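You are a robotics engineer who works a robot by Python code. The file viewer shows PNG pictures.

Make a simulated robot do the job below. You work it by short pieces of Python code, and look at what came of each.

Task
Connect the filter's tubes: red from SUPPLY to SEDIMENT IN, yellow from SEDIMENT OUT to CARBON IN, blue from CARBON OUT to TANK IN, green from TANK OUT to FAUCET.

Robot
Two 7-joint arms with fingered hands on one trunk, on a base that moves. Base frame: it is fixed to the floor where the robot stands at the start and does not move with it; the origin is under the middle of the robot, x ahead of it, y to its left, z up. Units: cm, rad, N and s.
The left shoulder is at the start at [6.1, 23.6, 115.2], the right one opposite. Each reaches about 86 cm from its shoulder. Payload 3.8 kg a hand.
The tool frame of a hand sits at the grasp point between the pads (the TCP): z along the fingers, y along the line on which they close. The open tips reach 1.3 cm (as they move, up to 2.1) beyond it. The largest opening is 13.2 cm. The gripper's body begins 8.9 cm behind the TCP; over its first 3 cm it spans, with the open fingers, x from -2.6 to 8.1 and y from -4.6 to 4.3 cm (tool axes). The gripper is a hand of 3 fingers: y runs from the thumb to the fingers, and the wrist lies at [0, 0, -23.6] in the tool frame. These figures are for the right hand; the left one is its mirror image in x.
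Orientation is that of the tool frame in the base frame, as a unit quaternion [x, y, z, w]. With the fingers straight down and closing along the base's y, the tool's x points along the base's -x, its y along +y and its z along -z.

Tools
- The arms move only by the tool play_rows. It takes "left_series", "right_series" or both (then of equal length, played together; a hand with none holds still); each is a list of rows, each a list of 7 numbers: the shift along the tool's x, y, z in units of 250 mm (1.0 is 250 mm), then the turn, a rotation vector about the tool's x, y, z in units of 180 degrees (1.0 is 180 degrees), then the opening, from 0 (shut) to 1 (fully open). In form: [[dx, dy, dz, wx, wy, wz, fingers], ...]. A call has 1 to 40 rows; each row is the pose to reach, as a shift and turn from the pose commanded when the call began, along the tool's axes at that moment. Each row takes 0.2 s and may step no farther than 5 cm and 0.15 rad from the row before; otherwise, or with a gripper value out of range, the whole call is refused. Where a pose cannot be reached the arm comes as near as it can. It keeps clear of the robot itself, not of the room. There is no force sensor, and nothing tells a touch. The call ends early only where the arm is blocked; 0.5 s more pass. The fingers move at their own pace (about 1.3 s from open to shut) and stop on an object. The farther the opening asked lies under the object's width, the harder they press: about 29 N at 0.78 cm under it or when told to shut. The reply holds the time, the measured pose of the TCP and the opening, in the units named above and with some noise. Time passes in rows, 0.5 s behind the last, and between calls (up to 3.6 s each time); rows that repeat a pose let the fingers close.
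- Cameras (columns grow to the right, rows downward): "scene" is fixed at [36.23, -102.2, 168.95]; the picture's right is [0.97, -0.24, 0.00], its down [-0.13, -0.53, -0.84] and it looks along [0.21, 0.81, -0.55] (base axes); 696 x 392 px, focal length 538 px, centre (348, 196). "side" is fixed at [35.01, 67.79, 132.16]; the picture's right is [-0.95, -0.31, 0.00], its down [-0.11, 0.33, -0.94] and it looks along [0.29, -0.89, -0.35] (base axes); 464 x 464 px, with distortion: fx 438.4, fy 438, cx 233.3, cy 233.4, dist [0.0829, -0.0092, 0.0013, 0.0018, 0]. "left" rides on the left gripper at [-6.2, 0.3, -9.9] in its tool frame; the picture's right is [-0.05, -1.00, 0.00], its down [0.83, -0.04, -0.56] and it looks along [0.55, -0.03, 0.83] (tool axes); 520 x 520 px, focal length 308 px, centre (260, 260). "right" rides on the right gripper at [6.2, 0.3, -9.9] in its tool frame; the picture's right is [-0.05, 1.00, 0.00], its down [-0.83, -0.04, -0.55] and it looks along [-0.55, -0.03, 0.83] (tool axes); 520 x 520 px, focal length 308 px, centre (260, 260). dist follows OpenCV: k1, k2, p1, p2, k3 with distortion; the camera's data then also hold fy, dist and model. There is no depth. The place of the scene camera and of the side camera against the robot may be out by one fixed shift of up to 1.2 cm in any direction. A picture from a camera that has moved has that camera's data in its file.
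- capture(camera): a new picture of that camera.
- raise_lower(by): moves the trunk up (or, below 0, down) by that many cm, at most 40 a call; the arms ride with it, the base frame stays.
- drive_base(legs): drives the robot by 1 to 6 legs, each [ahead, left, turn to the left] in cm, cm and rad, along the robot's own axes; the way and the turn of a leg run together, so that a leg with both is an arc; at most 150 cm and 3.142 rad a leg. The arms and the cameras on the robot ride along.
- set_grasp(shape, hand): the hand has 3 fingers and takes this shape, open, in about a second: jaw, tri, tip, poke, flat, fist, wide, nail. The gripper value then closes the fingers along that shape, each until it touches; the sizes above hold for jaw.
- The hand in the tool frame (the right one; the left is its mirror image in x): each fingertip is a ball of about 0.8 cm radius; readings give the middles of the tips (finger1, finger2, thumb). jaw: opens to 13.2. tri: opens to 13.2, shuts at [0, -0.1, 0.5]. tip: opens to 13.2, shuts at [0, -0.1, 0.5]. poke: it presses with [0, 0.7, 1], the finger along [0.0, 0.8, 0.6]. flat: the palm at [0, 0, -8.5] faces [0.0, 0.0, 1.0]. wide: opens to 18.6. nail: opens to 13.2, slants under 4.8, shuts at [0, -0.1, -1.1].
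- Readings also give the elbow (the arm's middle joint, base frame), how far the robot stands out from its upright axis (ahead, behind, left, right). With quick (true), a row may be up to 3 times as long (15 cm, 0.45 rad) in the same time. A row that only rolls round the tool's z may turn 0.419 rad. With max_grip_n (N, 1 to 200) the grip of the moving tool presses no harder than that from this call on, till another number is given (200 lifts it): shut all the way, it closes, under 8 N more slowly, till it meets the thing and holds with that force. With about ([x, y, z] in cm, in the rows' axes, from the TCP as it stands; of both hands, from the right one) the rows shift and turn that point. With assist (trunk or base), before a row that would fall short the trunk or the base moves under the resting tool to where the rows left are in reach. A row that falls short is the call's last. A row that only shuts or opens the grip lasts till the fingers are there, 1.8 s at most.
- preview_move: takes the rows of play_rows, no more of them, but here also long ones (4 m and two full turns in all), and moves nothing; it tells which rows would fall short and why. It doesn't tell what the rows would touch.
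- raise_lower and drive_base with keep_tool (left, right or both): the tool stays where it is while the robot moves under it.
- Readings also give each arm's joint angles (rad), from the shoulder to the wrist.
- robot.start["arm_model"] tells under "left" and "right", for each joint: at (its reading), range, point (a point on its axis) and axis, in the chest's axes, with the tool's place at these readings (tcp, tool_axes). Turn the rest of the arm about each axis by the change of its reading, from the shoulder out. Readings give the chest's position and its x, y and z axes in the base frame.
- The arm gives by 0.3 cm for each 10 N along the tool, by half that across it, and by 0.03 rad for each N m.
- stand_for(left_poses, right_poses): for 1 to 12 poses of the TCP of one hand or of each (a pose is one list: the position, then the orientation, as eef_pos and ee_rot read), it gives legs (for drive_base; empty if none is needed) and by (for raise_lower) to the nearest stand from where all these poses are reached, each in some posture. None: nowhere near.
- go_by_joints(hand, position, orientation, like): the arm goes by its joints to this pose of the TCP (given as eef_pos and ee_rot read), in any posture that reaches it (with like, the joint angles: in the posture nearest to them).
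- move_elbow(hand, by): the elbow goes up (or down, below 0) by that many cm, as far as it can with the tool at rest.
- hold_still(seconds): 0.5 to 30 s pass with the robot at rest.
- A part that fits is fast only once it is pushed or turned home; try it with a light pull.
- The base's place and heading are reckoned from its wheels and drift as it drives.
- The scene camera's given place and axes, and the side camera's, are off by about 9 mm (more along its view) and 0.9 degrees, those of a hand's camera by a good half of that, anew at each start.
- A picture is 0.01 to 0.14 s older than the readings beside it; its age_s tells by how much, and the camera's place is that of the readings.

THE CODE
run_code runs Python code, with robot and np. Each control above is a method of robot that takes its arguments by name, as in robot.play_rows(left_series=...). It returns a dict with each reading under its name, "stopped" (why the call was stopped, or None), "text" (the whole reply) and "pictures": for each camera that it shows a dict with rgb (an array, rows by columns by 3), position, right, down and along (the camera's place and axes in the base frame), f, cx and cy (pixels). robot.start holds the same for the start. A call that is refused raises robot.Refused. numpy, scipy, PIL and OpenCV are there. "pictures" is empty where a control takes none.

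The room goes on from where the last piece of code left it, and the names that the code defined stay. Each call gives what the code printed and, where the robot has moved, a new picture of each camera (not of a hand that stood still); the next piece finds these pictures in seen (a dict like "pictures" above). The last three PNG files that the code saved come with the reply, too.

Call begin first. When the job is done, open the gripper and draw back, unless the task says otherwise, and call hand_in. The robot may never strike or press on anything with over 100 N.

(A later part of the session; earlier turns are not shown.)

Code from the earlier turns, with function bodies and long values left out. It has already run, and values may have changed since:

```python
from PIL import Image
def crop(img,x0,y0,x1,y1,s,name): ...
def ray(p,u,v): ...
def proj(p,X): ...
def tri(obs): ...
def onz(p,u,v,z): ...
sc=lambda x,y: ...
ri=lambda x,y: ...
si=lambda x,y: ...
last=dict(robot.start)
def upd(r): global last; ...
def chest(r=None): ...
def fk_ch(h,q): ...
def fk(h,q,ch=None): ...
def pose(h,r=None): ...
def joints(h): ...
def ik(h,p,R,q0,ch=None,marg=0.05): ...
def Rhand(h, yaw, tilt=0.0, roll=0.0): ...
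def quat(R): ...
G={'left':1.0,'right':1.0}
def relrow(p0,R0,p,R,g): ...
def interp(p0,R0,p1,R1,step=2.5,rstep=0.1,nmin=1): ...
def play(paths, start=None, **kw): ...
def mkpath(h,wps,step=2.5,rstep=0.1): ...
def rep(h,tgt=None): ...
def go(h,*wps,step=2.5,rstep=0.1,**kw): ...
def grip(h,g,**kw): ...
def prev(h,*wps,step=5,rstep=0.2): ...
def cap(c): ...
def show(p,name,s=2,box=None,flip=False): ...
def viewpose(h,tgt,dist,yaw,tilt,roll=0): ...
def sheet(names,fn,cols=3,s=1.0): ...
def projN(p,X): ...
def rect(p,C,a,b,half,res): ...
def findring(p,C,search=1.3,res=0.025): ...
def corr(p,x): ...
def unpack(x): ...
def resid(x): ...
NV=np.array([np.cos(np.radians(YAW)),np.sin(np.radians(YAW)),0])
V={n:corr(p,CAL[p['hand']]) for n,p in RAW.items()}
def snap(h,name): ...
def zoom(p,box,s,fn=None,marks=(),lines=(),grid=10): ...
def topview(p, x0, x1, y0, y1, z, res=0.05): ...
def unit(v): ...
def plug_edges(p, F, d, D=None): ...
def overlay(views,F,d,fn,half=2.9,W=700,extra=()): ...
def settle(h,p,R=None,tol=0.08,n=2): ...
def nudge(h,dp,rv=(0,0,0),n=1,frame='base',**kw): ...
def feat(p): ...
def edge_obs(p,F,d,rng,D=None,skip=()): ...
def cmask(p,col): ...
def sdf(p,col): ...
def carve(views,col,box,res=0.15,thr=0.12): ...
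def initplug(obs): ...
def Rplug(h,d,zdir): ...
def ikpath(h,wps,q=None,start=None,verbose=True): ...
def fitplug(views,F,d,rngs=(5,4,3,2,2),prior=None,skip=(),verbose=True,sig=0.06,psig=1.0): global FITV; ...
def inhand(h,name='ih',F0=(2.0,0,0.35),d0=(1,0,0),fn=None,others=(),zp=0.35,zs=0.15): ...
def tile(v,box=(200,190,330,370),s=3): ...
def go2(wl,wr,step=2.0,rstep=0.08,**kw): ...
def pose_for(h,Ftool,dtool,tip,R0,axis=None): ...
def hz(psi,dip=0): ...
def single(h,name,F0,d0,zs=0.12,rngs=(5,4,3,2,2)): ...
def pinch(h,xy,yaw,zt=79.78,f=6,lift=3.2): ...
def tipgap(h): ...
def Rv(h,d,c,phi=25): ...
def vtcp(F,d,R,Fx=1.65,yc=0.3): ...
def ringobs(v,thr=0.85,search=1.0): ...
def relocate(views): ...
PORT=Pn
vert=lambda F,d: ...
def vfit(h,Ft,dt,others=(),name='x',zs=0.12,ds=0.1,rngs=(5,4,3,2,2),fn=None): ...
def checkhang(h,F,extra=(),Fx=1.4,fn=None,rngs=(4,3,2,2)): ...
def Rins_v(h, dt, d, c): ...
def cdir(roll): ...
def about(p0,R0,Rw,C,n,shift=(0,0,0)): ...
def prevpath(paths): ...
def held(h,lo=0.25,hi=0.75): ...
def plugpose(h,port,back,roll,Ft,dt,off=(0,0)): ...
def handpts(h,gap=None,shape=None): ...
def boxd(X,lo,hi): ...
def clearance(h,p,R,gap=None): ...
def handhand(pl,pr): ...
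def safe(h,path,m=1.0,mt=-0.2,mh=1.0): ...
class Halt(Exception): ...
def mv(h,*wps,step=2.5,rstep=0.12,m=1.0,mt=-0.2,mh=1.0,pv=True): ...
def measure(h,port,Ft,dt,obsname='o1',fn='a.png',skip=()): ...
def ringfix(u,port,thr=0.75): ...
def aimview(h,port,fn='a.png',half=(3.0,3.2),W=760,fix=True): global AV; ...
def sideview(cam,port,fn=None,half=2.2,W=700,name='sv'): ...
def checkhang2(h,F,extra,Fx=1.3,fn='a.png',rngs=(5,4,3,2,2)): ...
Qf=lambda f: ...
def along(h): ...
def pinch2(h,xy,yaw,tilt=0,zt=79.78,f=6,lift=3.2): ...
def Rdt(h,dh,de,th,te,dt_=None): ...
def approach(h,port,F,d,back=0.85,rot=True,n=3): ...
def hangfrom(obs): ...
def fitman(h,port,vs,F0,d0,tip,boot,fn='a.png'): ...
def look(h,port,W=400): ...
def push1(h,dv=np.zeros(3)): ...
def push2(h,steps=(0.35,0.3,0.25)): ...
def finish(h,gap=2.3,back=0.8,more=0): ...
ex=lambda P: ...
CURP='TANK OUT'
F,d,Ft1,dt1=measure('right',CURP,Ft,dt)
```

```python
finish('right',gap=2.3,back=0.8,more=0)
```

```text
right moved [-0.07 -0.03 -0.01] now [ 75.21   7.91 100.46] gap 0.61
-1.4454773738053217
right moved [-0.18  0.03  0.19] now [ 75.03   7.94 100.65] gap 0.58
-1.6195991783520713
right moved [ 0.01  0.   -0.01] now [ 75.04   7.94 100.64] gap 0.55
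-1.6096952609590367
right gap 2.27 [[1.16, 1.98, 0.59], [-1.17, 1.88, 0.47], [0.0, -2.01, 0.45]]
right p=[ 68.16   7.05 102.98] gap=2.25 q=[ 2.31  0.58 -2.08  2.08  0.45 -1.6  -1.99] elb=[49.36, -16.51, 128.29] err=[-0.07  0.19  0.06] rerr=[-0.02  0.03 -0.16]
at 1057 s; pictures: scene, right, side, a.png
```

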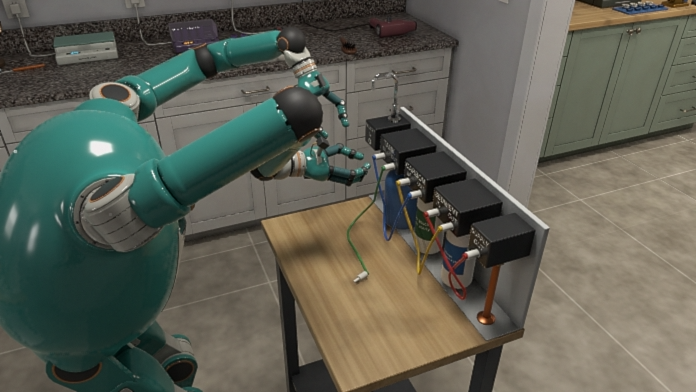

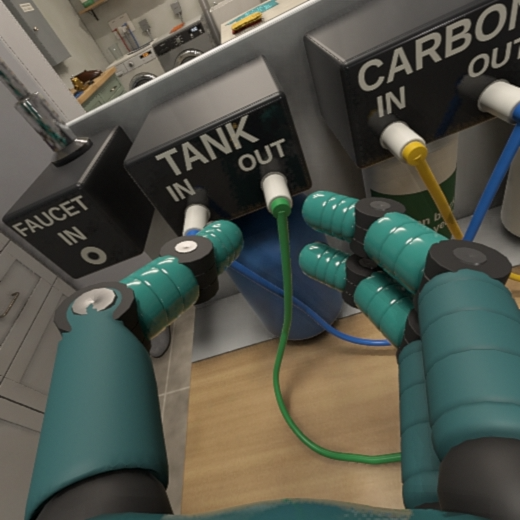

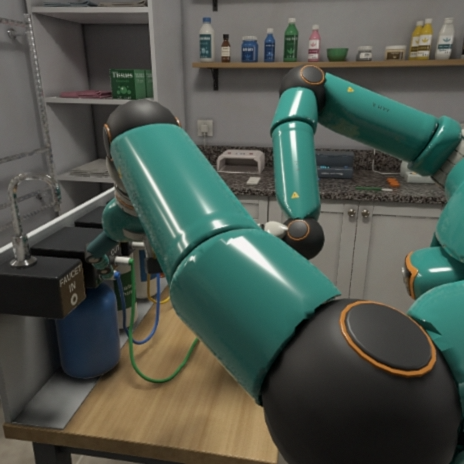

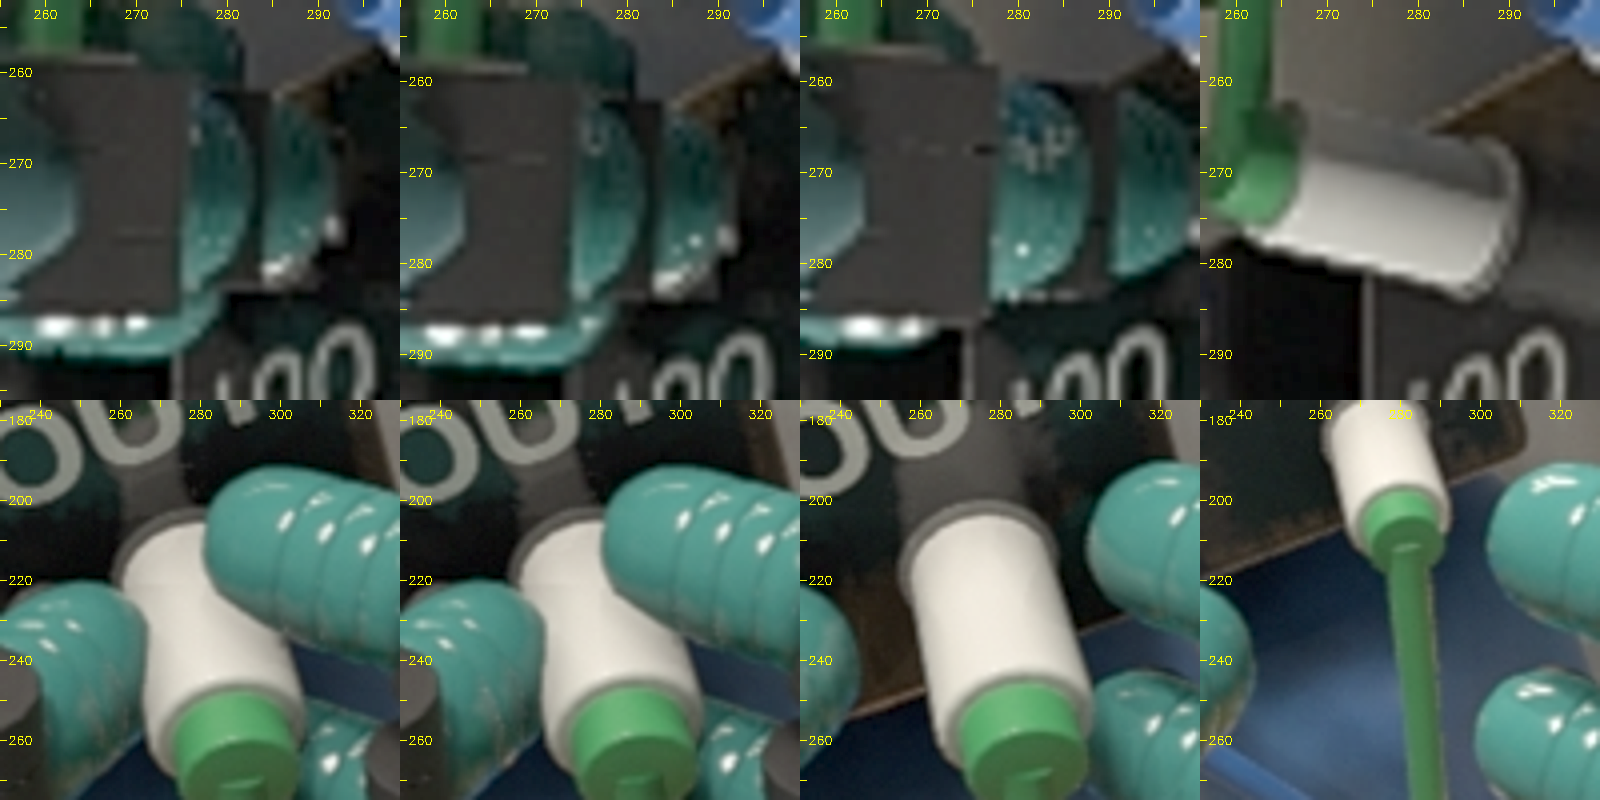

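```python
p,R=pose('right'); pl,Rl=pose('left')
WRr=[(p-5*NV+[0,-2,2],R),(np.array([60,-4,104]),Rhand('right',20,40)),(np.array([58,-7,103]),Rhand('right',50,0))]
ikpath('right',WRr)
WLl=[(pl+[-5,3,1],Rhand('left',-50,20))]
ikpath('left',WLl)
print(min(clearance('right',*w)[0] for w in mkpath('right',WRr)))
for k in last:
    if k not in ('pictures','text'): print(k,last[k])
```

```text
ik [ 63.21   4.36 104.98] q [ 2.37  0.64 -2.05  2.3   0.5  -1.73 -1.94] e 0.00 worst 0.00 elbow [ 48.46 -17.74 130.35] wrist [ 40.12   1.92 109.4 ]
  ik [ 60.  -4. 104.] q [ 1.77  1.25 -1.07  2.36  1.15 -1.45 -0.22] e 0.00 worst 0.00 elbow [ 46.03 -39.03 120.02] wrist [ 45.72  -9.19 122.1 ]
  ik [ 58.  -7. 103.] q [ 1.85  1.1  -1.09  1.85  1.8  -1.75 -1.1 ] e 0.00 worst 0.00 elbow [ 48.48 -34.72 120.64] wrist [ 58.    -7.   126.63]
  ik [ 59.52  23.23 107.29] q [ 1.76  1.17 -0.92  1.77  1.76 -1.54 -1.54] e 0.00 worst 0.00 elbow [ 34.76  49.75 119.55] wrist [ 54.32  29.43 129.5 ]
8.685152696719769
stopped None
clock 1056.5
left_eef_pos [64.52, 20.23, 106.29]
left_ee_rot [0.847, -0.439, 0.267, 0.136]
left_finger_gap 7.21
left_shape nail
left_fingertips [[-1.16, 4.42, 0.54], [1.2, 4.47, 0.48], [0.01, -4.5, 0.38]]
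left_joint angles [1.63, 1.133, -0.855, 1.71, 1.726, -1.283, -1.71]
left_elbow [34.95, 49.74, 116.46]
right_eef_pos [68.16, 7.05, 102.98]
right_ee_rot [0.765, -0.089, 0.622, -0.14]
right_finger_gap 2.25
right_shape jaw
right_fingertips [[1.16, 1.98, 0.59], [-1.17, 1.88, 0.47], [0.03, -2.05, 0.44]]
right_joint angles [2.314, 0.585, -2.077, 2.082, 0.447, -1.597, -1.986]
right_elbow [49.36, -16.51, 128.29]
trunk travel left (down, up) [-43.4, 4.8]
robot x, y, heading [10.28, 1.86, 0.145]
stands out [62.2, 28.0, 51.4, 31.1]
chest position [12.13, 2.07, 113.64]
chest axes [[0.9383, 0.1347, -0.3185], [-0.1421, 0.9899, 0.0], [0.3153, 0.0452, 0.9479]]
arm_model {'left': {'at': [1.68686, 1.13342, -1.06465, 1.9422, -1.43553, 1.69629, -0.36931], 'range': [[-1.15192, 2.96706], [-0.40143, 2.56563], [-2.56563, 2.56563], [0.03491, 2.51327], [-2.86234, 2.86234], [-2.00713, 2.00713], [-3.00197, 3.00197]], 'point': [[2.0, 17.39, 0.0], [4.03, 23.62, 2.17], [10.49, 30.23, 5.01], [27.29, 43.53, 12.69], [32.66, 35.82, 16.04], [38.83, 17.1, 20.64], [40.48, 17.1, 15.39]], 'axis': [[0.0, -0.9553, -0.2955], [-0.1158, -0.2935, 0.9489], [-0.6678, -0.6842, -0.2932], [0.4578, -0.067, -0.8865], [-0.3045, 0.925, -0.2272], [0.8894, 0.3615, 0.2798], [-0.3001, 0.0002, 0.9539]], 'slides': [False, False, False, False, False, False, False], 'tcp': [45.92, 17.1, -1.91], 'tool_axes': [[-0.9539, -0.0006, -0.3001], [-0.0005, 1.0, -0.0004], [0.3001, -0.0002, -0.9539]]}, 'right': {'at': [2.79846, 1.26397, -1.54182, 1.64637, 2.44887, -2.0101, -0.43354], 'range': [[-1.15192, 2.96706], [-0.40143, 2.56563], [-2.56563, 2.56563], [0.03491, 2.51327], [-2.86234, 2.86234], [-2.00713, 2.00713], [-3.00197, 3.00197]], 'point': [[2.0, -17.39, 0.0], [2.69, -23.12, 3.78], [4.54, -29.18, 11.09], [9.61, -41.01, 29.86], [12.46, -34.87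, 37.18], [17.19, -18.25, 47.72], [18.85, -18.25, 42.48]], 'axis': [[0.0, -0.9553, 0.2955], [0.9417, -0.0994, -0.3214], [0.1919, -0.6261, 0.7558], [-0.9493, 0.0769, 0.3047], [0.2337, 0.821, 0.5209], [0.8647, -0.4205, 0.2747], [0.3029, 0.0004, -0.953]], 'slides': [False, False, False, False, False, False, False], 'tcp': [24.35, -18.24, 25.2], 'tool_axes': [[-0.953, 0.0005, -0.3029], [0.0003, 1.0, 0.0006], [0.3029, 0.0004, -0.953]]}}
right joints allow a turn about the tool's z of [6.283, -1.571]
left joints allow a turn about the tool's z of [1.222, -4.712]
right hand out of reach, approached as far as the arm can row 4 (row 4: joint 1, 4 at its end (1 is at the shoulder); short by 1.6 cm and 0.052 rad)
left hand out of reach, approached as far as the arm can row 6 (row 6: joint 4 at its end (1 is at the shoulder); short by 0.4 cm and 0.035 rad)
at 1057 s; pictures: none, as the robot has not moved
```

```python
go('left',*WLl,step=2)
go('right',*WRr,step=2,rstep=0.12)
r=upd(robot.drive_base(legs=[[0,13,0]])); print(r['stopped'],r['robot x, y, heading'],pose('left')[0],pose('right')[0])
upd(robot.set_grasp(shape='nail',hand='right')); upd(robot.set_grasp(shape='jaw',hand='left')); G['left']=1; G['right']=1
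print(last['left_finger_gap'],last['right_finger_gap'],last['left_shape'],last['right_shape'])
```

```text
left p=[ 59.53  23.42 107.47] gap=7.21 q=[ 1.76  1.18 -0.92  1.77  1.77 -1.54 -1.55] elb=[34.52, 49.98, 119.87] err=[0.01 0.19 0.18] rerr=[-0.12  0.09 -0.24]
right p=[ 58.    -7.12 103.25] gap=2.25 q=[ 1.98  1.14 -1.28  1.85  1.86 -1.65 -1.13] elb=[47.73, -34.62, 123.9] err=[ 0.   -0.12  0.25] rerr=[-0.42 -0.19  0.05]
None [8.5, 14.39, 0.141] [ 57.74  35.87 107.56] [ 56.24   5.57 103.16]
13.14 13.08 jaw nail
at 1069 s; pictures: scene, right, left, side
```

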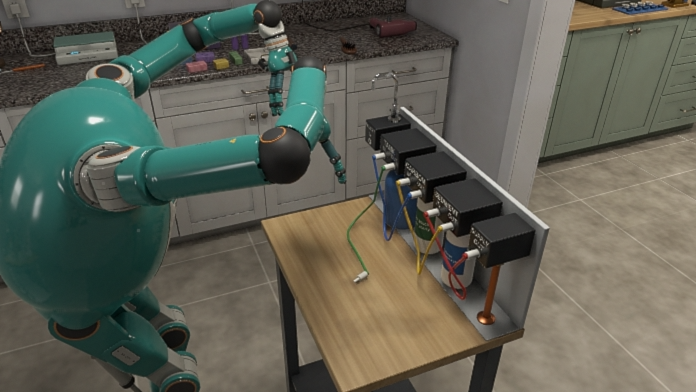

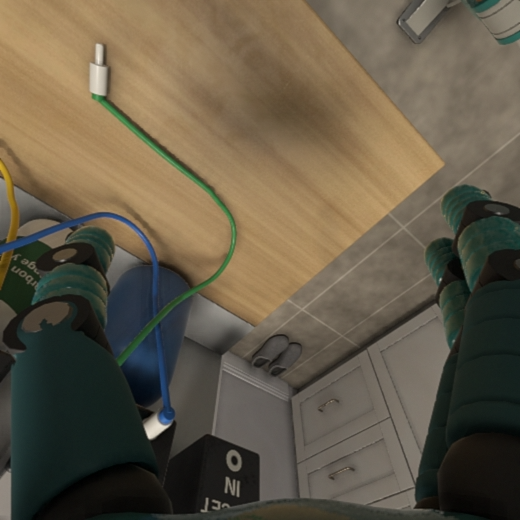

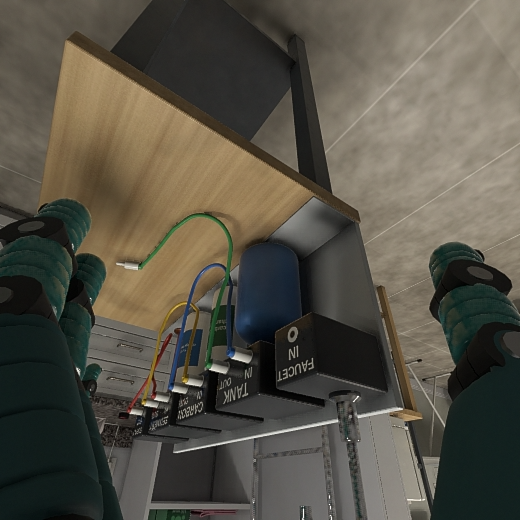

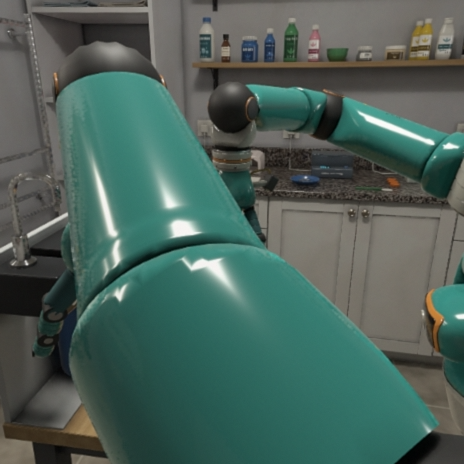

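```python
a=snap('right','g1'); b=snap('left','g2')
for u in (a,b):
    f=findring(u,PORT['FAUCET'],1.0); z=(PORT['FAUCET']-u['position'])@u['along']
    print(f, projN(u,PORT['FAUCET']), z, (f[0]-projN(u,PORT['FAUCET']))*z/u['f'])
```

```text
(array([234.23, 460.49]), 0.9789227247238159) [232.82 458.62] 28.036185867714916 [0.13 0.17]
(array([292.6 , 334.39]), 0.969989001750946) [291.14 335.86] 33.338036517165044 [ 0.16 -0.16]
at 1069 s; pictures: none, as the robot has not moved
```

```python
fa=findring(a,PORT['FAUCET'],1.0)[0]; fb=findring(b,PORT['FAUCET'],1.0)[0]
print(tri([(a,*fa),(b,*fb)]),PORT['FAUCET'])
Image.fromarray(np.hstack([topview(a,50,78,-10,24,80.3,0.045),topview(b,50,78,-10,24,80.3,0.045)])).save('a.png')
```

```text
(array([ 74.8 ,  21.84, 100.53]), [0.09, 0.09]) [ 74.78  21.59 100.54]
at 1069 s; pictures: a.png
```

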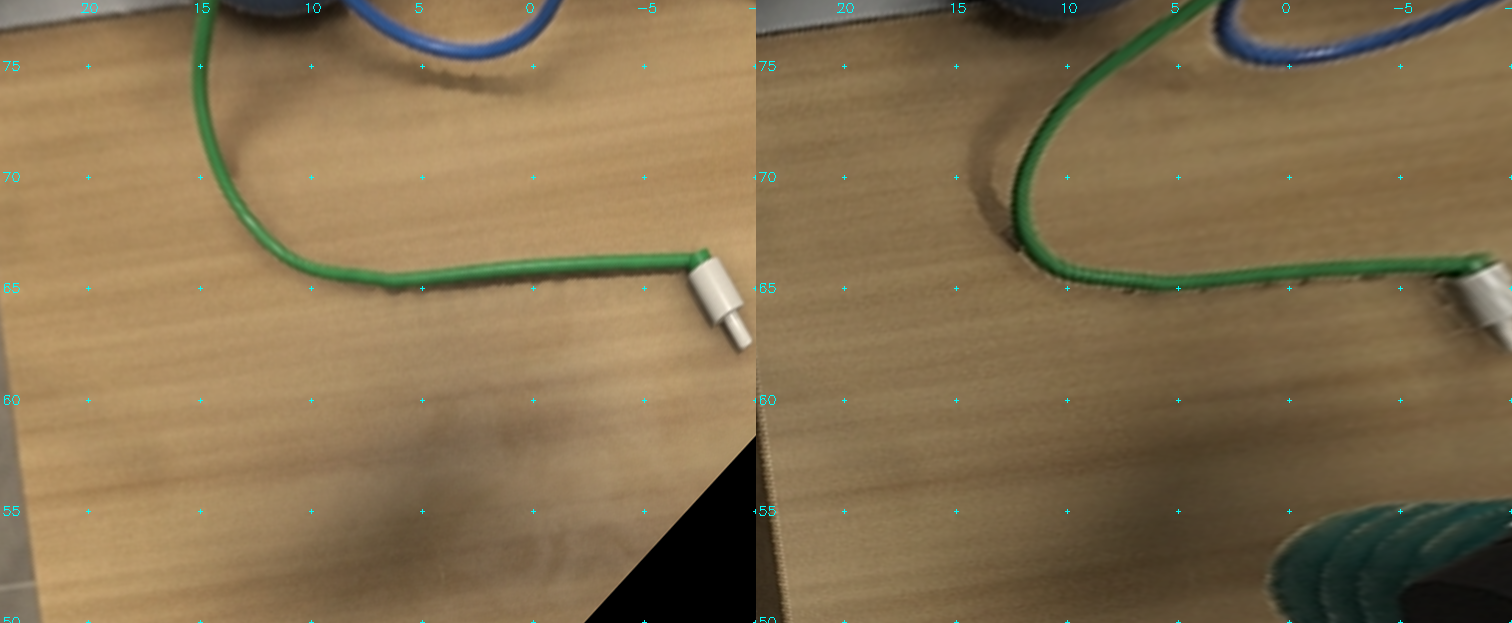

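```python
for k in PORT: PORT[k]=PORT[k]+np.array([0.02,0.25,0])
CURP='FAUCET'
G['left']=3.3/13.2; G['right']=1.9/13.2
WLl=[(np.array([48,46,104]),Rhand('left',-30,15))]
ikpath('left',WLl)
WRr=[(np.array([60,4.5,95]),Rhand('right',80)),(np.array([65.45,4.5,86]),Rhand('right',93.5))]
q,_=ikpath('right',WRr+[(np.array([65.45,4.5,80]),Rhand('right',93.5))])
SW=[(np.array([63,5.5,85]),Rhand('right',80)),(np.array([58.5,8,89]),Rhand('right',55)),(np.array([56,13,91.5]),Rhand('right',22)),(np.array([56.5,21,93]),Rhand('right',-10)),(np.array([61,27,94.5]),Rhand('right',-35)),(np.array([65.2,29.7,95]),Rhand('right',-52))]
ikpath('right',SW,q=q,start=(np.array([65.45,4.5,80]),Rhand('right',93.5)))
print([np.round(clearance('right',*w),1) for w in WRr+SW])
```

```text
ik [ 48.  46. 104.] q [ 1.61  1.6  -0.9   2.13  1.83 -1.47 -1.26] e 0.00 worst 0.00 elbow [ 20.97  68.91 121.45] wrist [ 42.7   49.06 126.83]
  ik [60.   4.5 95. ] q [ 1.82  1.11 -1.32  1.77  1.71 -1.53 -1.75] e 0.00 worst 0.00 elbow [ 46.82 -22.34 119.3 ] wrist [ 60.     4.5  118.63]
  ik [65.45  4.5  86.  ] q [ 1.7   0.97 -1.39  1.52  1.6  -1.41 -2.15] e 0.00 worst 0.00 elbow [ 48.41 -19.6  114.45] wrist [ 65.46   4.49 109.63]
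  ik [65.45  4.5  80.  ] q [ 1.61  0.92 -1.42  1.47  1.53 -1.31 -2.16] e 0.00 worst 0.00 elbow [ 48.52 -18.9  111.39] wrist [ 65.46   4.49 103.63]
  ik [63.   5.5 85. ] q [ 1.68  0.98 -1.39  1.62  1.57 -1.39 -1.82] e 0.00 worst 0.00 elbow [ 48.27 -19.95 114.09] wrist [ 63.01   5.49 108.63]
  ik [58.5  8.  89. ] q [ 1.75  1.   -1.37  1.79  1.61 -1.44 -1.21] e 0.00 worst 0.00 elbow [ 48.26 -19.87 116.27] wrist [ 58.5    8.   112.63]
  ik [56.  13.  91.5] q [ 1.83  0.89 -1.36  1.8   1.65 -1.48 -0.51] e 0.00 worst 0.00 elbow [ 49.41 -16.07 117.56] wrist [ 56.    13.   115.13]
  ik [56.5 21.  93. ] q [ 1.92  0.66 -1.37  1.57  1.68 -1.51  0.07] e 0.00 worst 0.00 elbow [ 50.4   -8.23 118.23] wrist [ 56.5   21.   116.63]
  ik [61.  27.  94.5] q [ 1.99  0.43 -1.38  1.15  1.71 -1.54  0.32] e 0.00 worst 0.00 elbow [ 49.55  -0.62 118.55] wrist [ 61.    27.   118.13]
  ik [65.2 29.7 95. ] q [ 2.03  0.24 -1.39  0.7   1.72 -1.58  0.37] e 0.00 worst 0.00 elbow [ 47.49   5.6  118.04] wrist [ 65.2   29.7  118.63]
[array([10.2, 15.1]), array([5.6, 6.1]), array([8.1, 5.1]), array([13.1,  9.1]), array([13.4, 11.6]), array([11.7, 13.1]), array([ 6.7, 14.6]), array([ 3.2, 15.1])]
at 1069 s; pictures: none, as the robot has not moved
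```

```python
go('left',*WLl,step=2.5)
go('right',*WRr,step=2.0,rstep=0.12)
v=snap('right','g3')
Image.fromarray(topview(v,58,73,-10,14,80.3,0.03)).save('a.png'); print(last['right_fingertips'])
```

```text
left p=[ 47.95  45.94 104.2 ] gap=4.4 q=[ 1.58  1.59 -0.86  2.13  1.82 -1.48 -1.26] elb=[21.0, 69.03, 121.24] err=[-0.05 -0.06  0.2 ] rerr=[-0.03 -0.11 -0.17]
right p=[65.32  4.38 86.05] gap=2.02 q=[ 1.67  0.96 -1.35  1.51  1.58 -1.43 -2.15] elb=[48.2, -19.5, 113.79] err=[-0.13 -0.12  0.05] rerr=[-0.08  0.08 -0.01]
[[1.23, 1.61, -1.09], [-1.18, 1.6, -1.11], [-0.01, -2.05, -1.24]]
at 1073 s; pictures: scene, right, left, side, a.png
```

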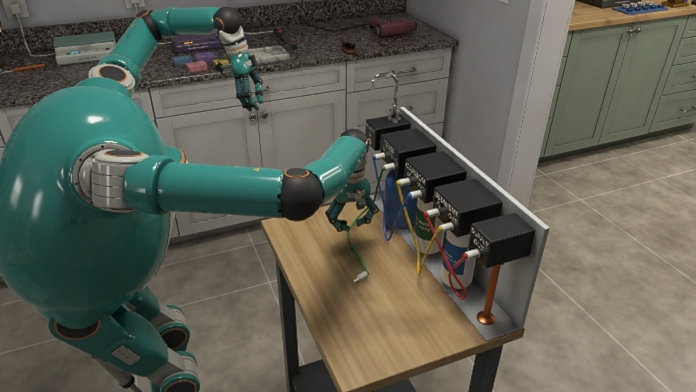

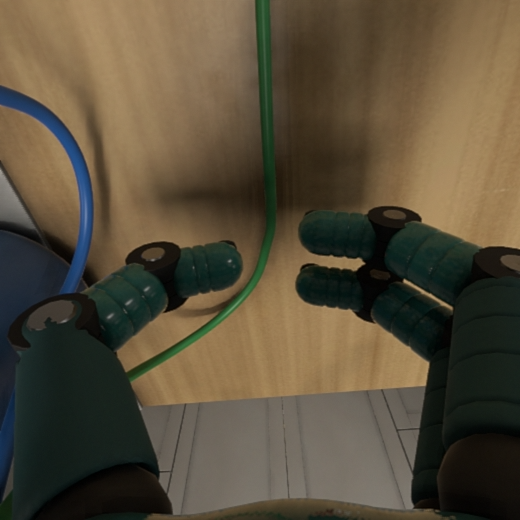

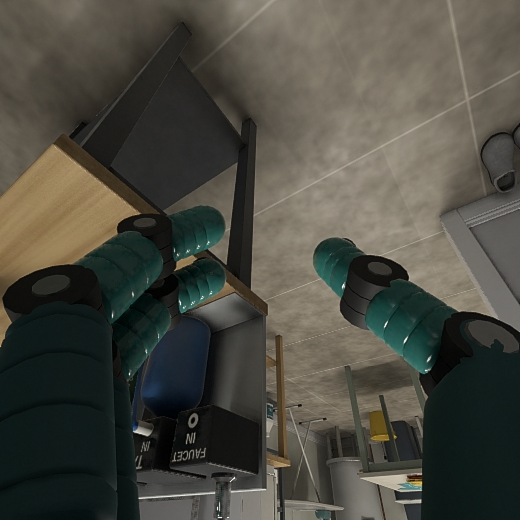

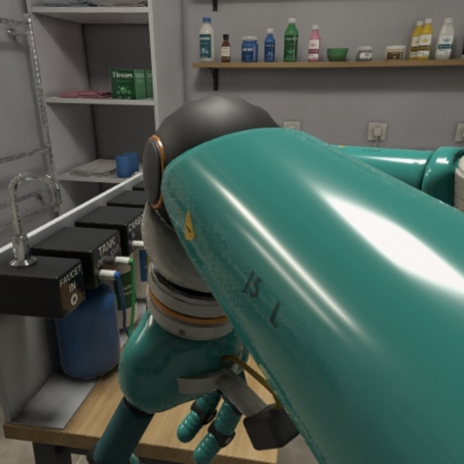

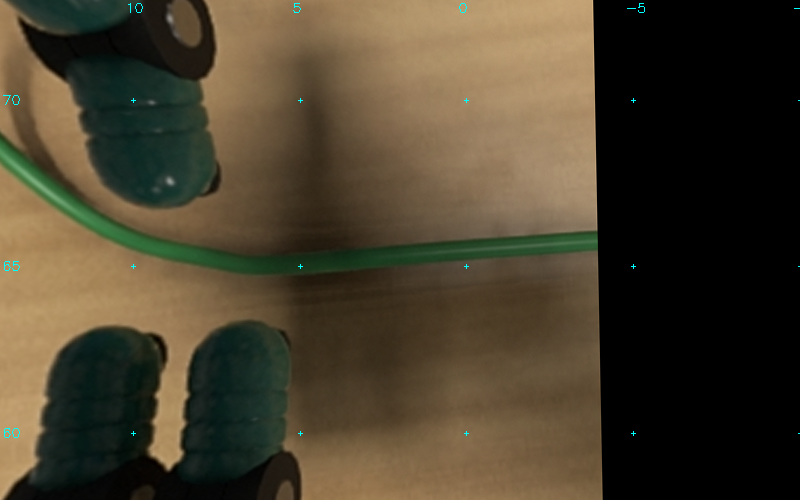

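```python
pinch2('right',(65.15,4.3),95,0,zt=79.8)
```

```text
right p=[65.11  4.47 82.12] gap=1.84 q=[ 1.63  0.94 -1.4   1.5   1.54 -1.35 -2.17] elb=[48.36, -19.54, 112.44] err=[-0.04  0.17  0.12] rerr=[-0.09  0.24 -0.06]
right p=[65.3   4.21 79.72] gap=1.89 q=[ 1.6   0.92 -1.41  1.48  1.51 -1.31 -2.18] elb=[48.21, -19.02, 111.02] err=[ 0.15 -0.09 -0.08] rerr=[-0.15 -0.33 -0.06]
right gap 0.33 [[1.21, 0.75, -1.11], [-1.2, 0.95, -1.1], [-0.04, -1.12, -1.2]]
right moved [0.07 0.01 3.13] now [65.36  4.23 82.86] gap 0.05
[[1.13, 0.76, -1.02], [-1.21, 0.76, -1.1], [0.01, -1.17, -1.08]] tipgap 1.93
at 1079 s; pictures: scene, right, side
```

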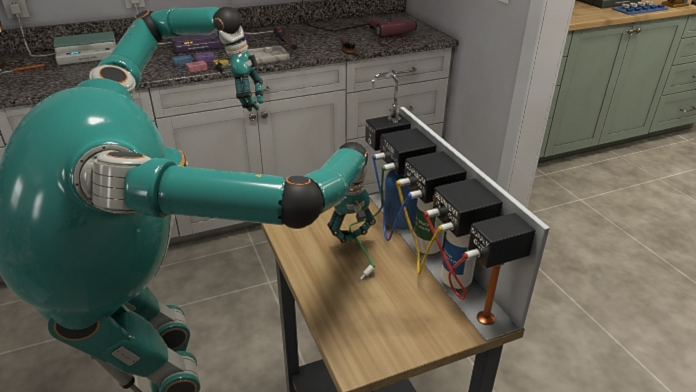

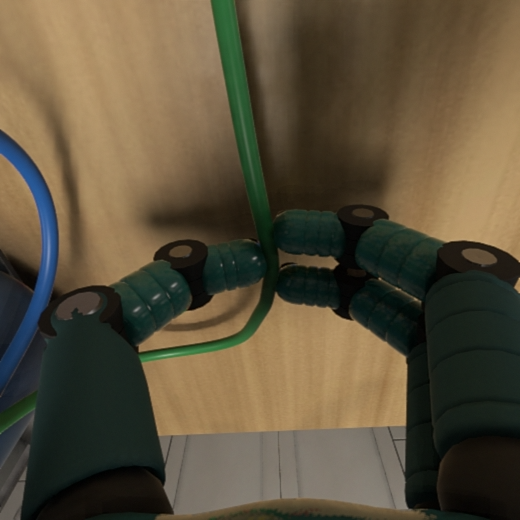

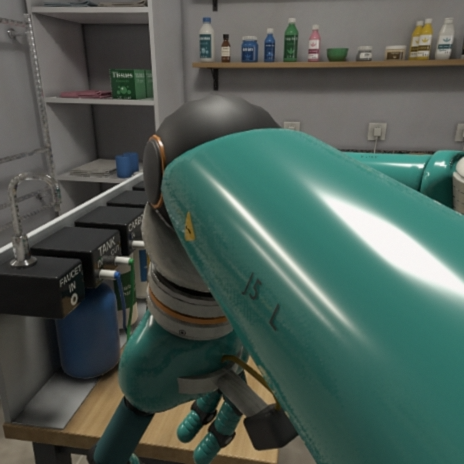

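```python
go('right',*SW[:3],step=1.0,rstep=0.08); print(tipgap('right'),last['right_fingertips'])
```

```text
right p=[55.91 12.97 91.46] gap=0.05 q=[ 1.81  0.88 -1.33  1.8   1.64 -1.51 -0.51] elb=[49.63, -16.07, 116.88] err=[-0.09 -0.03 -0.04] rerr=[-0.38  0.16  0.15]
1.93 [[1.13, 0.76, -1.02], [-1.21, 0.76, -1.1], [0.01, -1.17, -1.08]]
at 1083 s; pictures: scene, right, side
```

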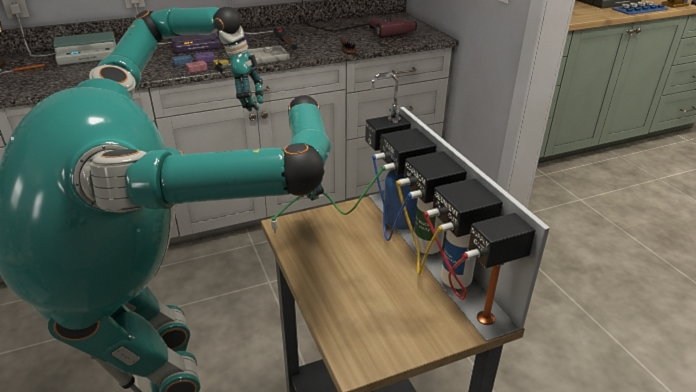

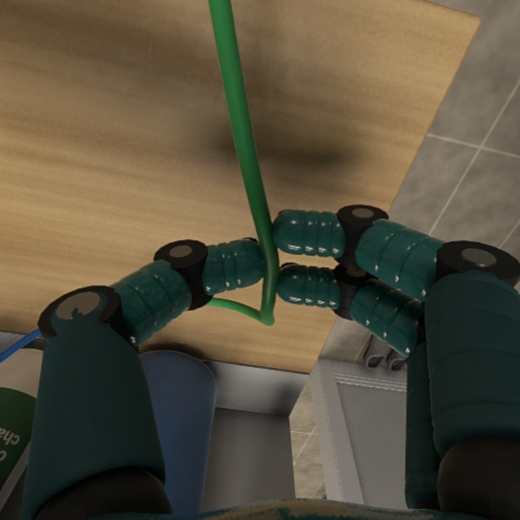

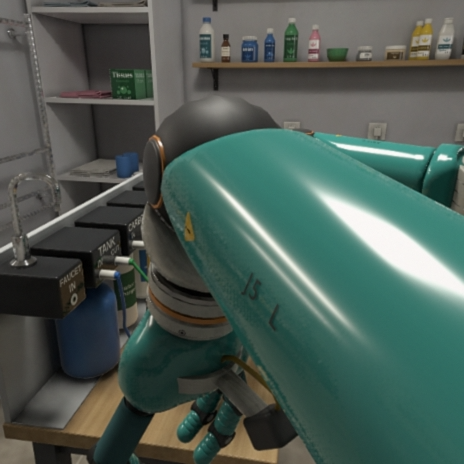

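```python
SW[-1]=(np.array([64.5,29.5,95]),Rhand('right',-52))
print(min(handhand(pose('left'),w) for w in mkpath('right',SW[3:])))
go('right',*SW[3:],step=1.0,rstep=0.08); print(tipgap('right'),last['right_fingertips'])
```

```text
10.78965325558471
right p=[64.61 29.47 95.21] gap=0.05 q=[ 2.01  0.27 -1.35  0.79  1.68 -1.58  0.42] elb=[47.94, 4.4, 118.09] err=[ 0.11 -0.03  0.21] rerr=[ 0.36 -0.3  -0.05]
1.93 [[1.13, 0.76, -1.02], [-1.21, 0.76, -1.1], [0.01, -1.17, -1.08]]
at 1088 s; pictures: scene, right, side
```

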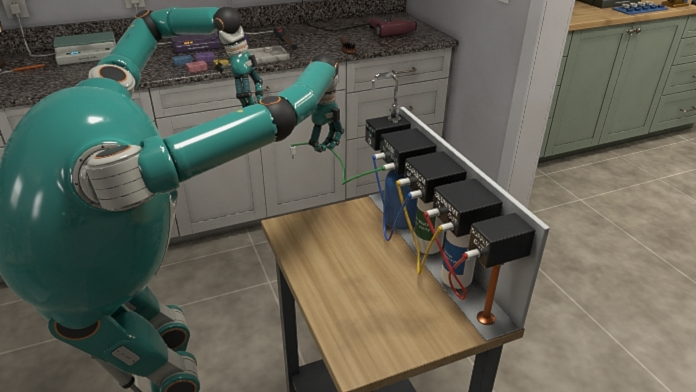

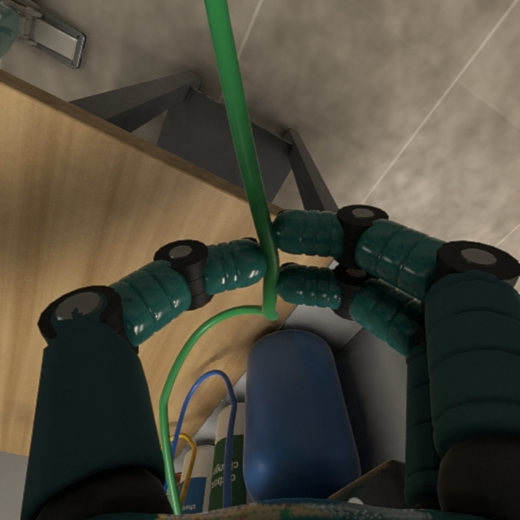

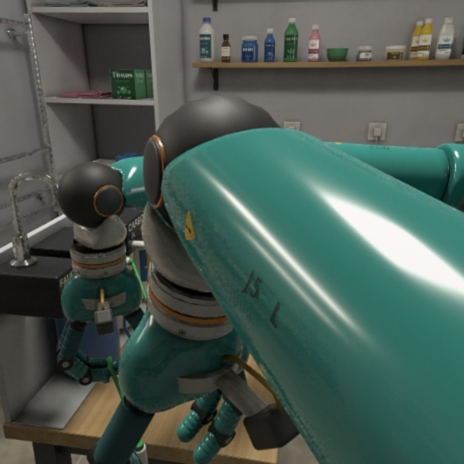

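```python
sc=seen['scene']; o,dd=ray(sc,293,152)
pr,Rr=pose('right')
for t in np.arange(140,175,3):
    X=o+t*dd; print(t,X,np.linalg.norm((X-pr)[:2]),np.degrees(np.arctan2(*(X-pr)[[1,0]])))
C0=np.array([56.3,37.3,89.5])
VP1=viewpose('left',C0,19,-25,22); VP2=viewpose('left',C0,19,-75,30)
ikpath('left',[VP1,VP2]); print(handhand(VP1,(pr,Rr)),handhand(VP2,(pr,Rr)))
```

```text
140 [ 52.46  20.   102.6 ] 15.39993047569841 -142.06646352175804
143 [ 52.81  22.62 101.18] 13.641809709871051 -149.86643876806625
146 [53.16 25.24 99.75] 12.206428488624868 -159.7252897804736
149 [53.51 27.86 98.33] 11.218361356235896 -171.74274832508556
152 [53.86 30.48 96.91] 10.801072973267699 174.64791846331065
155 [54.2  33.1  95.49] 11.019597724609284 160.7882534859298
158 [54.55 35.71 94.07] 11.8387795584751 148.1645024410067
161 [54.9  38.33 92.65] 13.146812527746581 137.60912717067092
164 [55.25 40.95 91.22] 14.814771973569284 129.19149998396986
167 [55.6  43.57 89.8 ] 16.73538372436041 122.58801889496702
170 [55.94 46.19 88.38] 18.831502302203962 117.39744645179425
173 [56.29 48.81 86.96] 21.05076483878515 113.27301601311191
  ik [50.54 39.69 93.33] q [ 1.41  1.4  -0.99  2.27  1.38 -1.25 -0.9 ] e 0.00 worst 0.00 elbow [ 25.46  68.02 115.52] wrist [ 42.51  43.44 115.25]
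  ik [54.3  43.71 92.43] q [ 1.25  1.38 -0.87  1.8   1.92 -1.2  -2.39] e 0.00 worst 0.00 elbow [ 24.48  68.48 112.93] wrist [ 51.24  55.13 112.9 ]
10.31186061686477 10.970653161082407
at 1088 s; pictures: none, as the robot has not moved
```

```python
C0=np.array([55.5,37.0,91.5])
VP1=viewpose('left',C0,21,-25,22); VP2=viewpose('left',C0,21,-75,30)
print(VP1[0],VP2[0])
G['left']=7.3/13.2
go('left',VP1,step=1.5); robot.hold_still(seconds=1); h1=snap('left','h1')
show(h1,'a.png',s=1.5)
```

```text
[48.21 40.03 96.46] [52.98 45.12 95.31]
left p=[48.22 40.06 96.38] gap=7.24 q=[ 1.46  1.49 -0.96  2.34  1.47 -1.26 -0.88] elb=[23.61, 68.61, 117.8] err=[ 0.01  0.03 -0.08] rerr=[ 0.03 -0.19  0.43]
at 1092 s; pictures: scene, left, side, a.png
```

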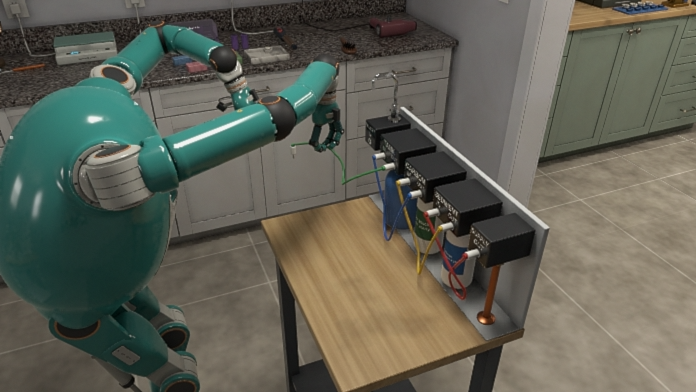

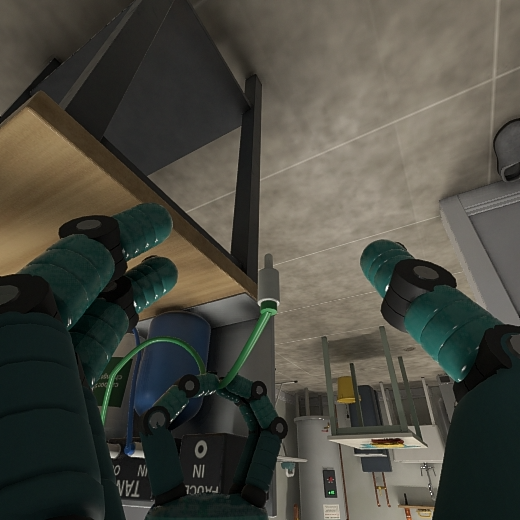

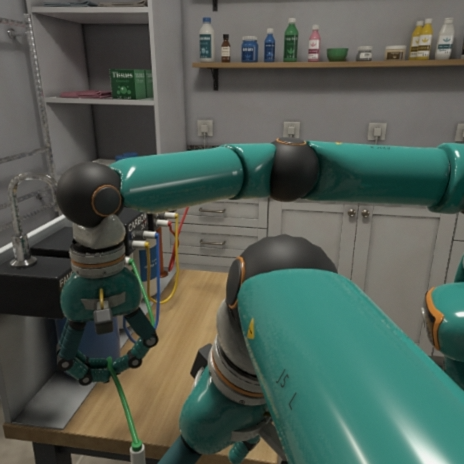

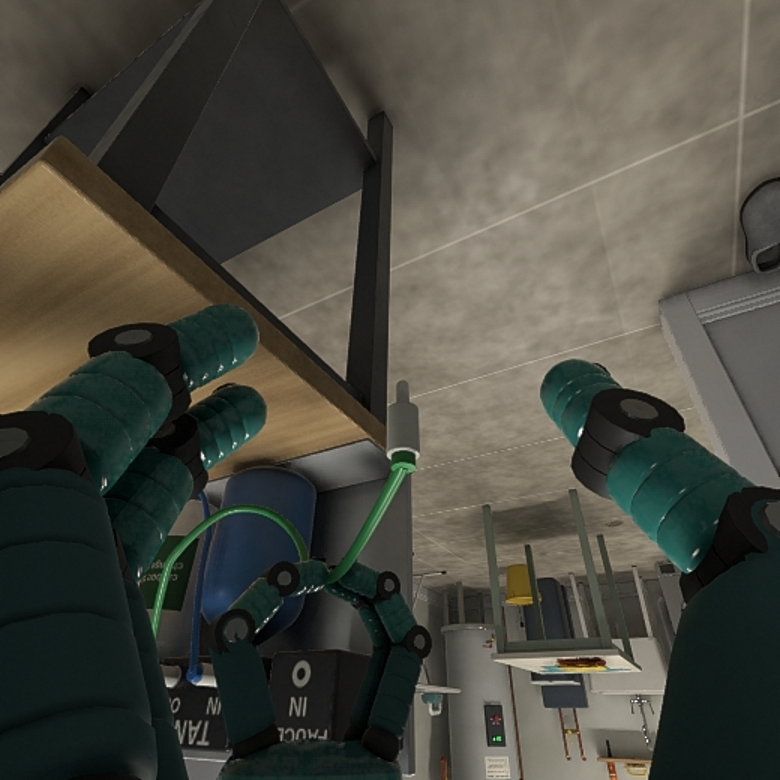

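```python
go('left',VP2,step=1.2); robot.hold_still(seconds=1); h2=snap('left','h2')
Image.fromarray(np.hstack([zoom(h1,(220,230,320,330),7),zoom(h2,(210,220,310,320),7)])).save('a.png')
```

```text
left p=[53.1  45.13 95.22] gap=7.31 q=[ 1.31  1.47 -0.9   1.82  2.01 -1.22 -2.42] elb=[22.94, 69.51, 115.45] err=[ 0.12  0.01 -0.09] rerr=[-0.15  0.43 -0.14]
at 1095 s; pictures: scene, left, side, a.png
```

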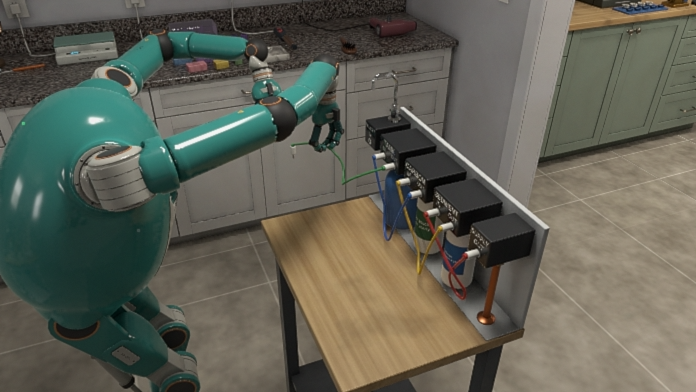

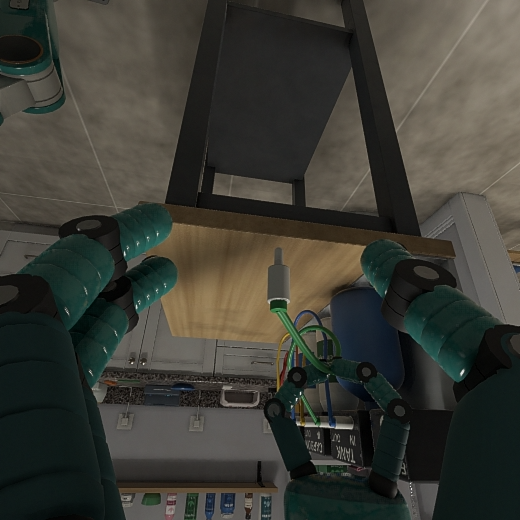

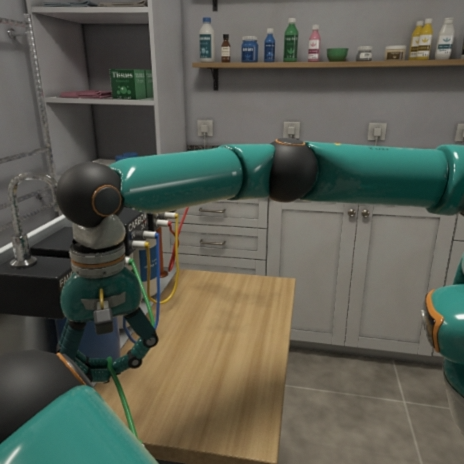

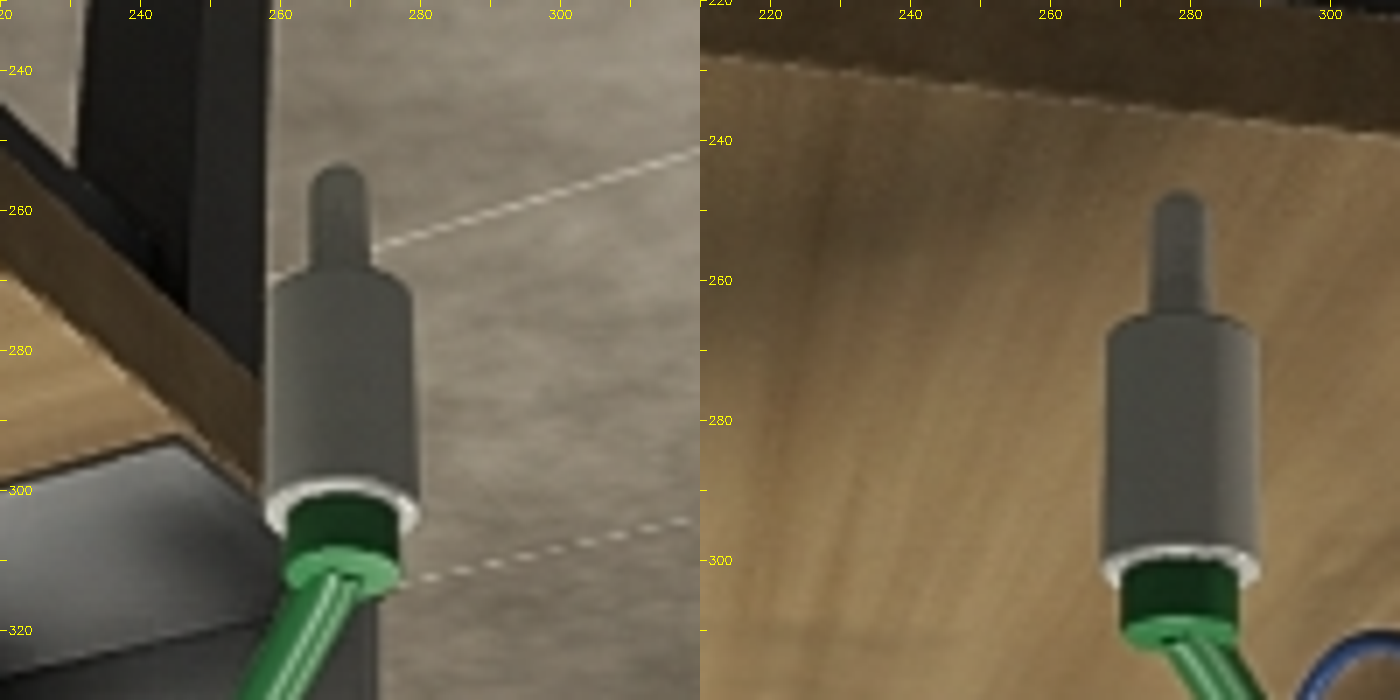

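```python
F0=hangfrom([(h1,(268.7,311.6),(268.3,255)),(h2,(278.5,310.3),(278.2,248.5))])
down=np.array([0,0,-1.])
F,d=fitplug([h1,h2],F0,down,rngs=(4,3,2,2),sig=[0.05,0.05],prior=vert,psig=0.3)
overlay(FITV,F,d,'a.png',half=3.6,W=600)
pr,Rr=pose('right'); B=F-3.05*d
print('boot',B,'heading from pinch',np.degrees(np.arctan2(*(B-pr)[[1,0]])),np.linalg.norm(B-pr))
for c in (138,145,150):
    Rg=Rv('left',down,hz(c),23); pg=vtcp(F,down,Rg,1.35,0.25)
    print(c,pg,handhand((pg,Rg),(pr,Rr))); ikpath('left',[(pg+4*hz(c)+[0,0,1],Rg),(pg,Rg)])
```

```text
boot [56.51 36.79 94.06] res [-0.2  0.2  0.2 -0.2 -0.2  0.   0.3 -0.1]
fit F [56.56 36.76 91.05] yaw -89.2 pitch -89.6 n [57, 57] med px 0.10 off [-0.01  0.01  0.01 -0.02]
boot [56.56 36.79 94.1 ] heading from pinch 137.6460969059222 11.080294797403305
138 [56.59 37.07 92.81] 4.307028591863752
  ik [53.62 39.74 93.81] q [ 1.43  1.38 -1.    2.09  1.54 -1.18 -1.38] e 0.00 worst 0.00 elbow [ 26.22  67.68 115.39] wrist [ 46.76  45.93 115.57]
  ik [56.59 37.07 92.81] q [ 1.47  1.24 -1.03  2.    1.48 -1.2  -1.35] e 0.00 worst 0.00 elbow [ 29.8   65.55 113.85] wrist [ 49.73  43.25 114.57]
145 [56.56 37.07 92.81] 4.495325017808579
  ik [53.28 39.36 93.81] q [ 1.44  1.37 -1.    2.14  1.47 -1.2  -1.18] e 0.00 worst 0.00 elbow [ 26.46  67.56 115.42] wrist [ 45.71  44.67 115.57]
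  ik [56.56 37.07 92.81] q [ 1.48  1.24 -1.04  2.03  1.42 -1.22 -1.18] e 0.00 worst 0.00 elbow [ 29.96  65.44 113.88] wrist [ 48.99  42.37 114.57]
150 [56.53 37.07 92.81] 4.61085545523583
  ik [53.07 39.07 93.81] q [ 1.44  1.36 -1.    2.17  1.42 -1.22 -1.05] e 0.00 worst 0.00 elbow [ 26.8   67.38 115.3 ] wrist [ 45.07  43.69 115.57]
  ik [56.53 37.07 92.81] q [ 1.48  1.23 -1.04  2.05  1.38 -1.24 -1.06] e 0.00 worst 0.00 elbow [ 30.17  65.29 113.79] wrist [ 48.53  41.69 114.57]
at 1095 s; pictures: a.png
```

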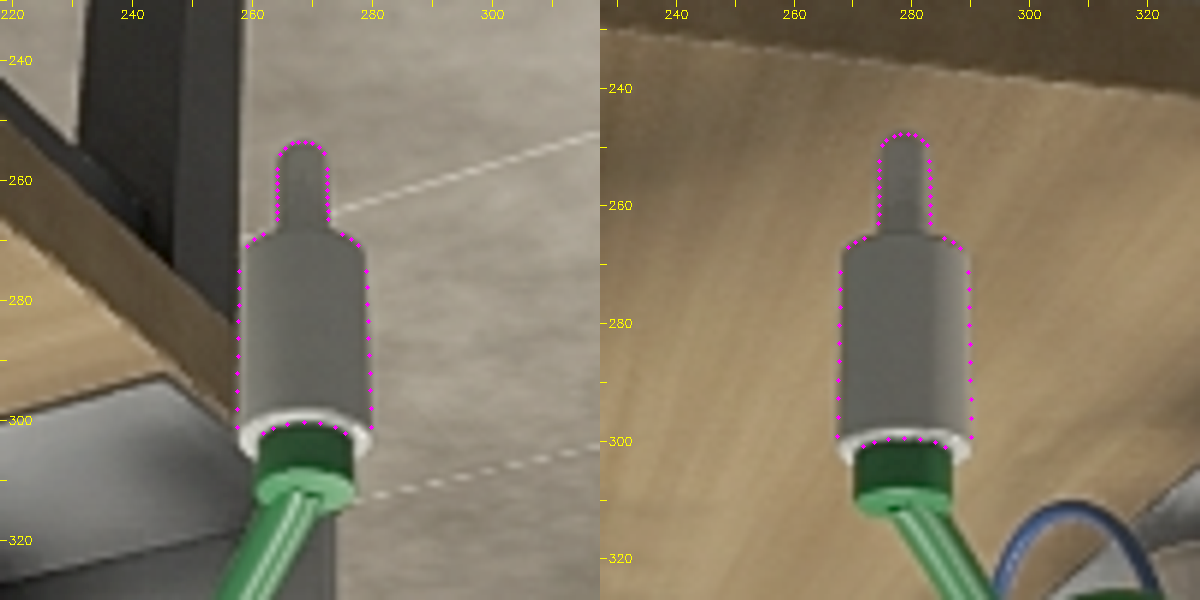

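```python
Rg=Rv('left',down,hz(138),23); pg=vtcp(F,down,Rg,1.35,0.25); Fh=F.copy()
G['left']=3.3/13.2
go('left',(pg+5*hz(138)+[0,0,1.2],Rg),step=1.2)
grip('left',3.3/13.2,max_grip_n=6)
go('left',(pg,Rg),step=0.7)
F1,gp=checkhang2('left',Fh,[h1,h2],Fx=1.35)
print(projN(V['h5'],F1+1.6*down),projN(V['h5'],F1-3.05*down),last['left_fingertips'])
```

```text
left p=[52.83 40.44 93.91] gap=3.29 q=[ 1.44  1.42 -1.02  2.12  1.55 -1.15 -1.39] elb=[25.38, 67.97, 116.21] err=[-0.05  0.03 -0.1 ] rerr=[ 0.25 -0.22 -0.17]
left gap 3.35 [[-1.2, 2.37, 0.56], [1.15, 2.45, 0.51], [-0.05, -2.67, 0.39]]
left p=[56.65 37.   92.74] gap=3.35 q=[ 1.48  1.24 -1.05  1.99  1.49 -1.19 -1.35] elb=[30.09, 65.47, 114.06] err=[ 0.06 -0.07 -0.07] rerr=[-0.2  0.1  0.2]
fit F [56.48 36.83 91.07] yaw -73.1 pitch -89.5 n [56, 57, 57] med px 0.11 off [-0.    0.    0.03 -0.02 -0.04 -0.03]
grip point in tool [-0.14  0.23  0.29]
[266.03 199.43] [264.71 295.51] [[-1.2, 2.37, 0.56], [1.15, 2.45, 0.51], [-0.05, -2.67, 0.39]]
at 1100 s; pictures: scene, left, side, a.png
```

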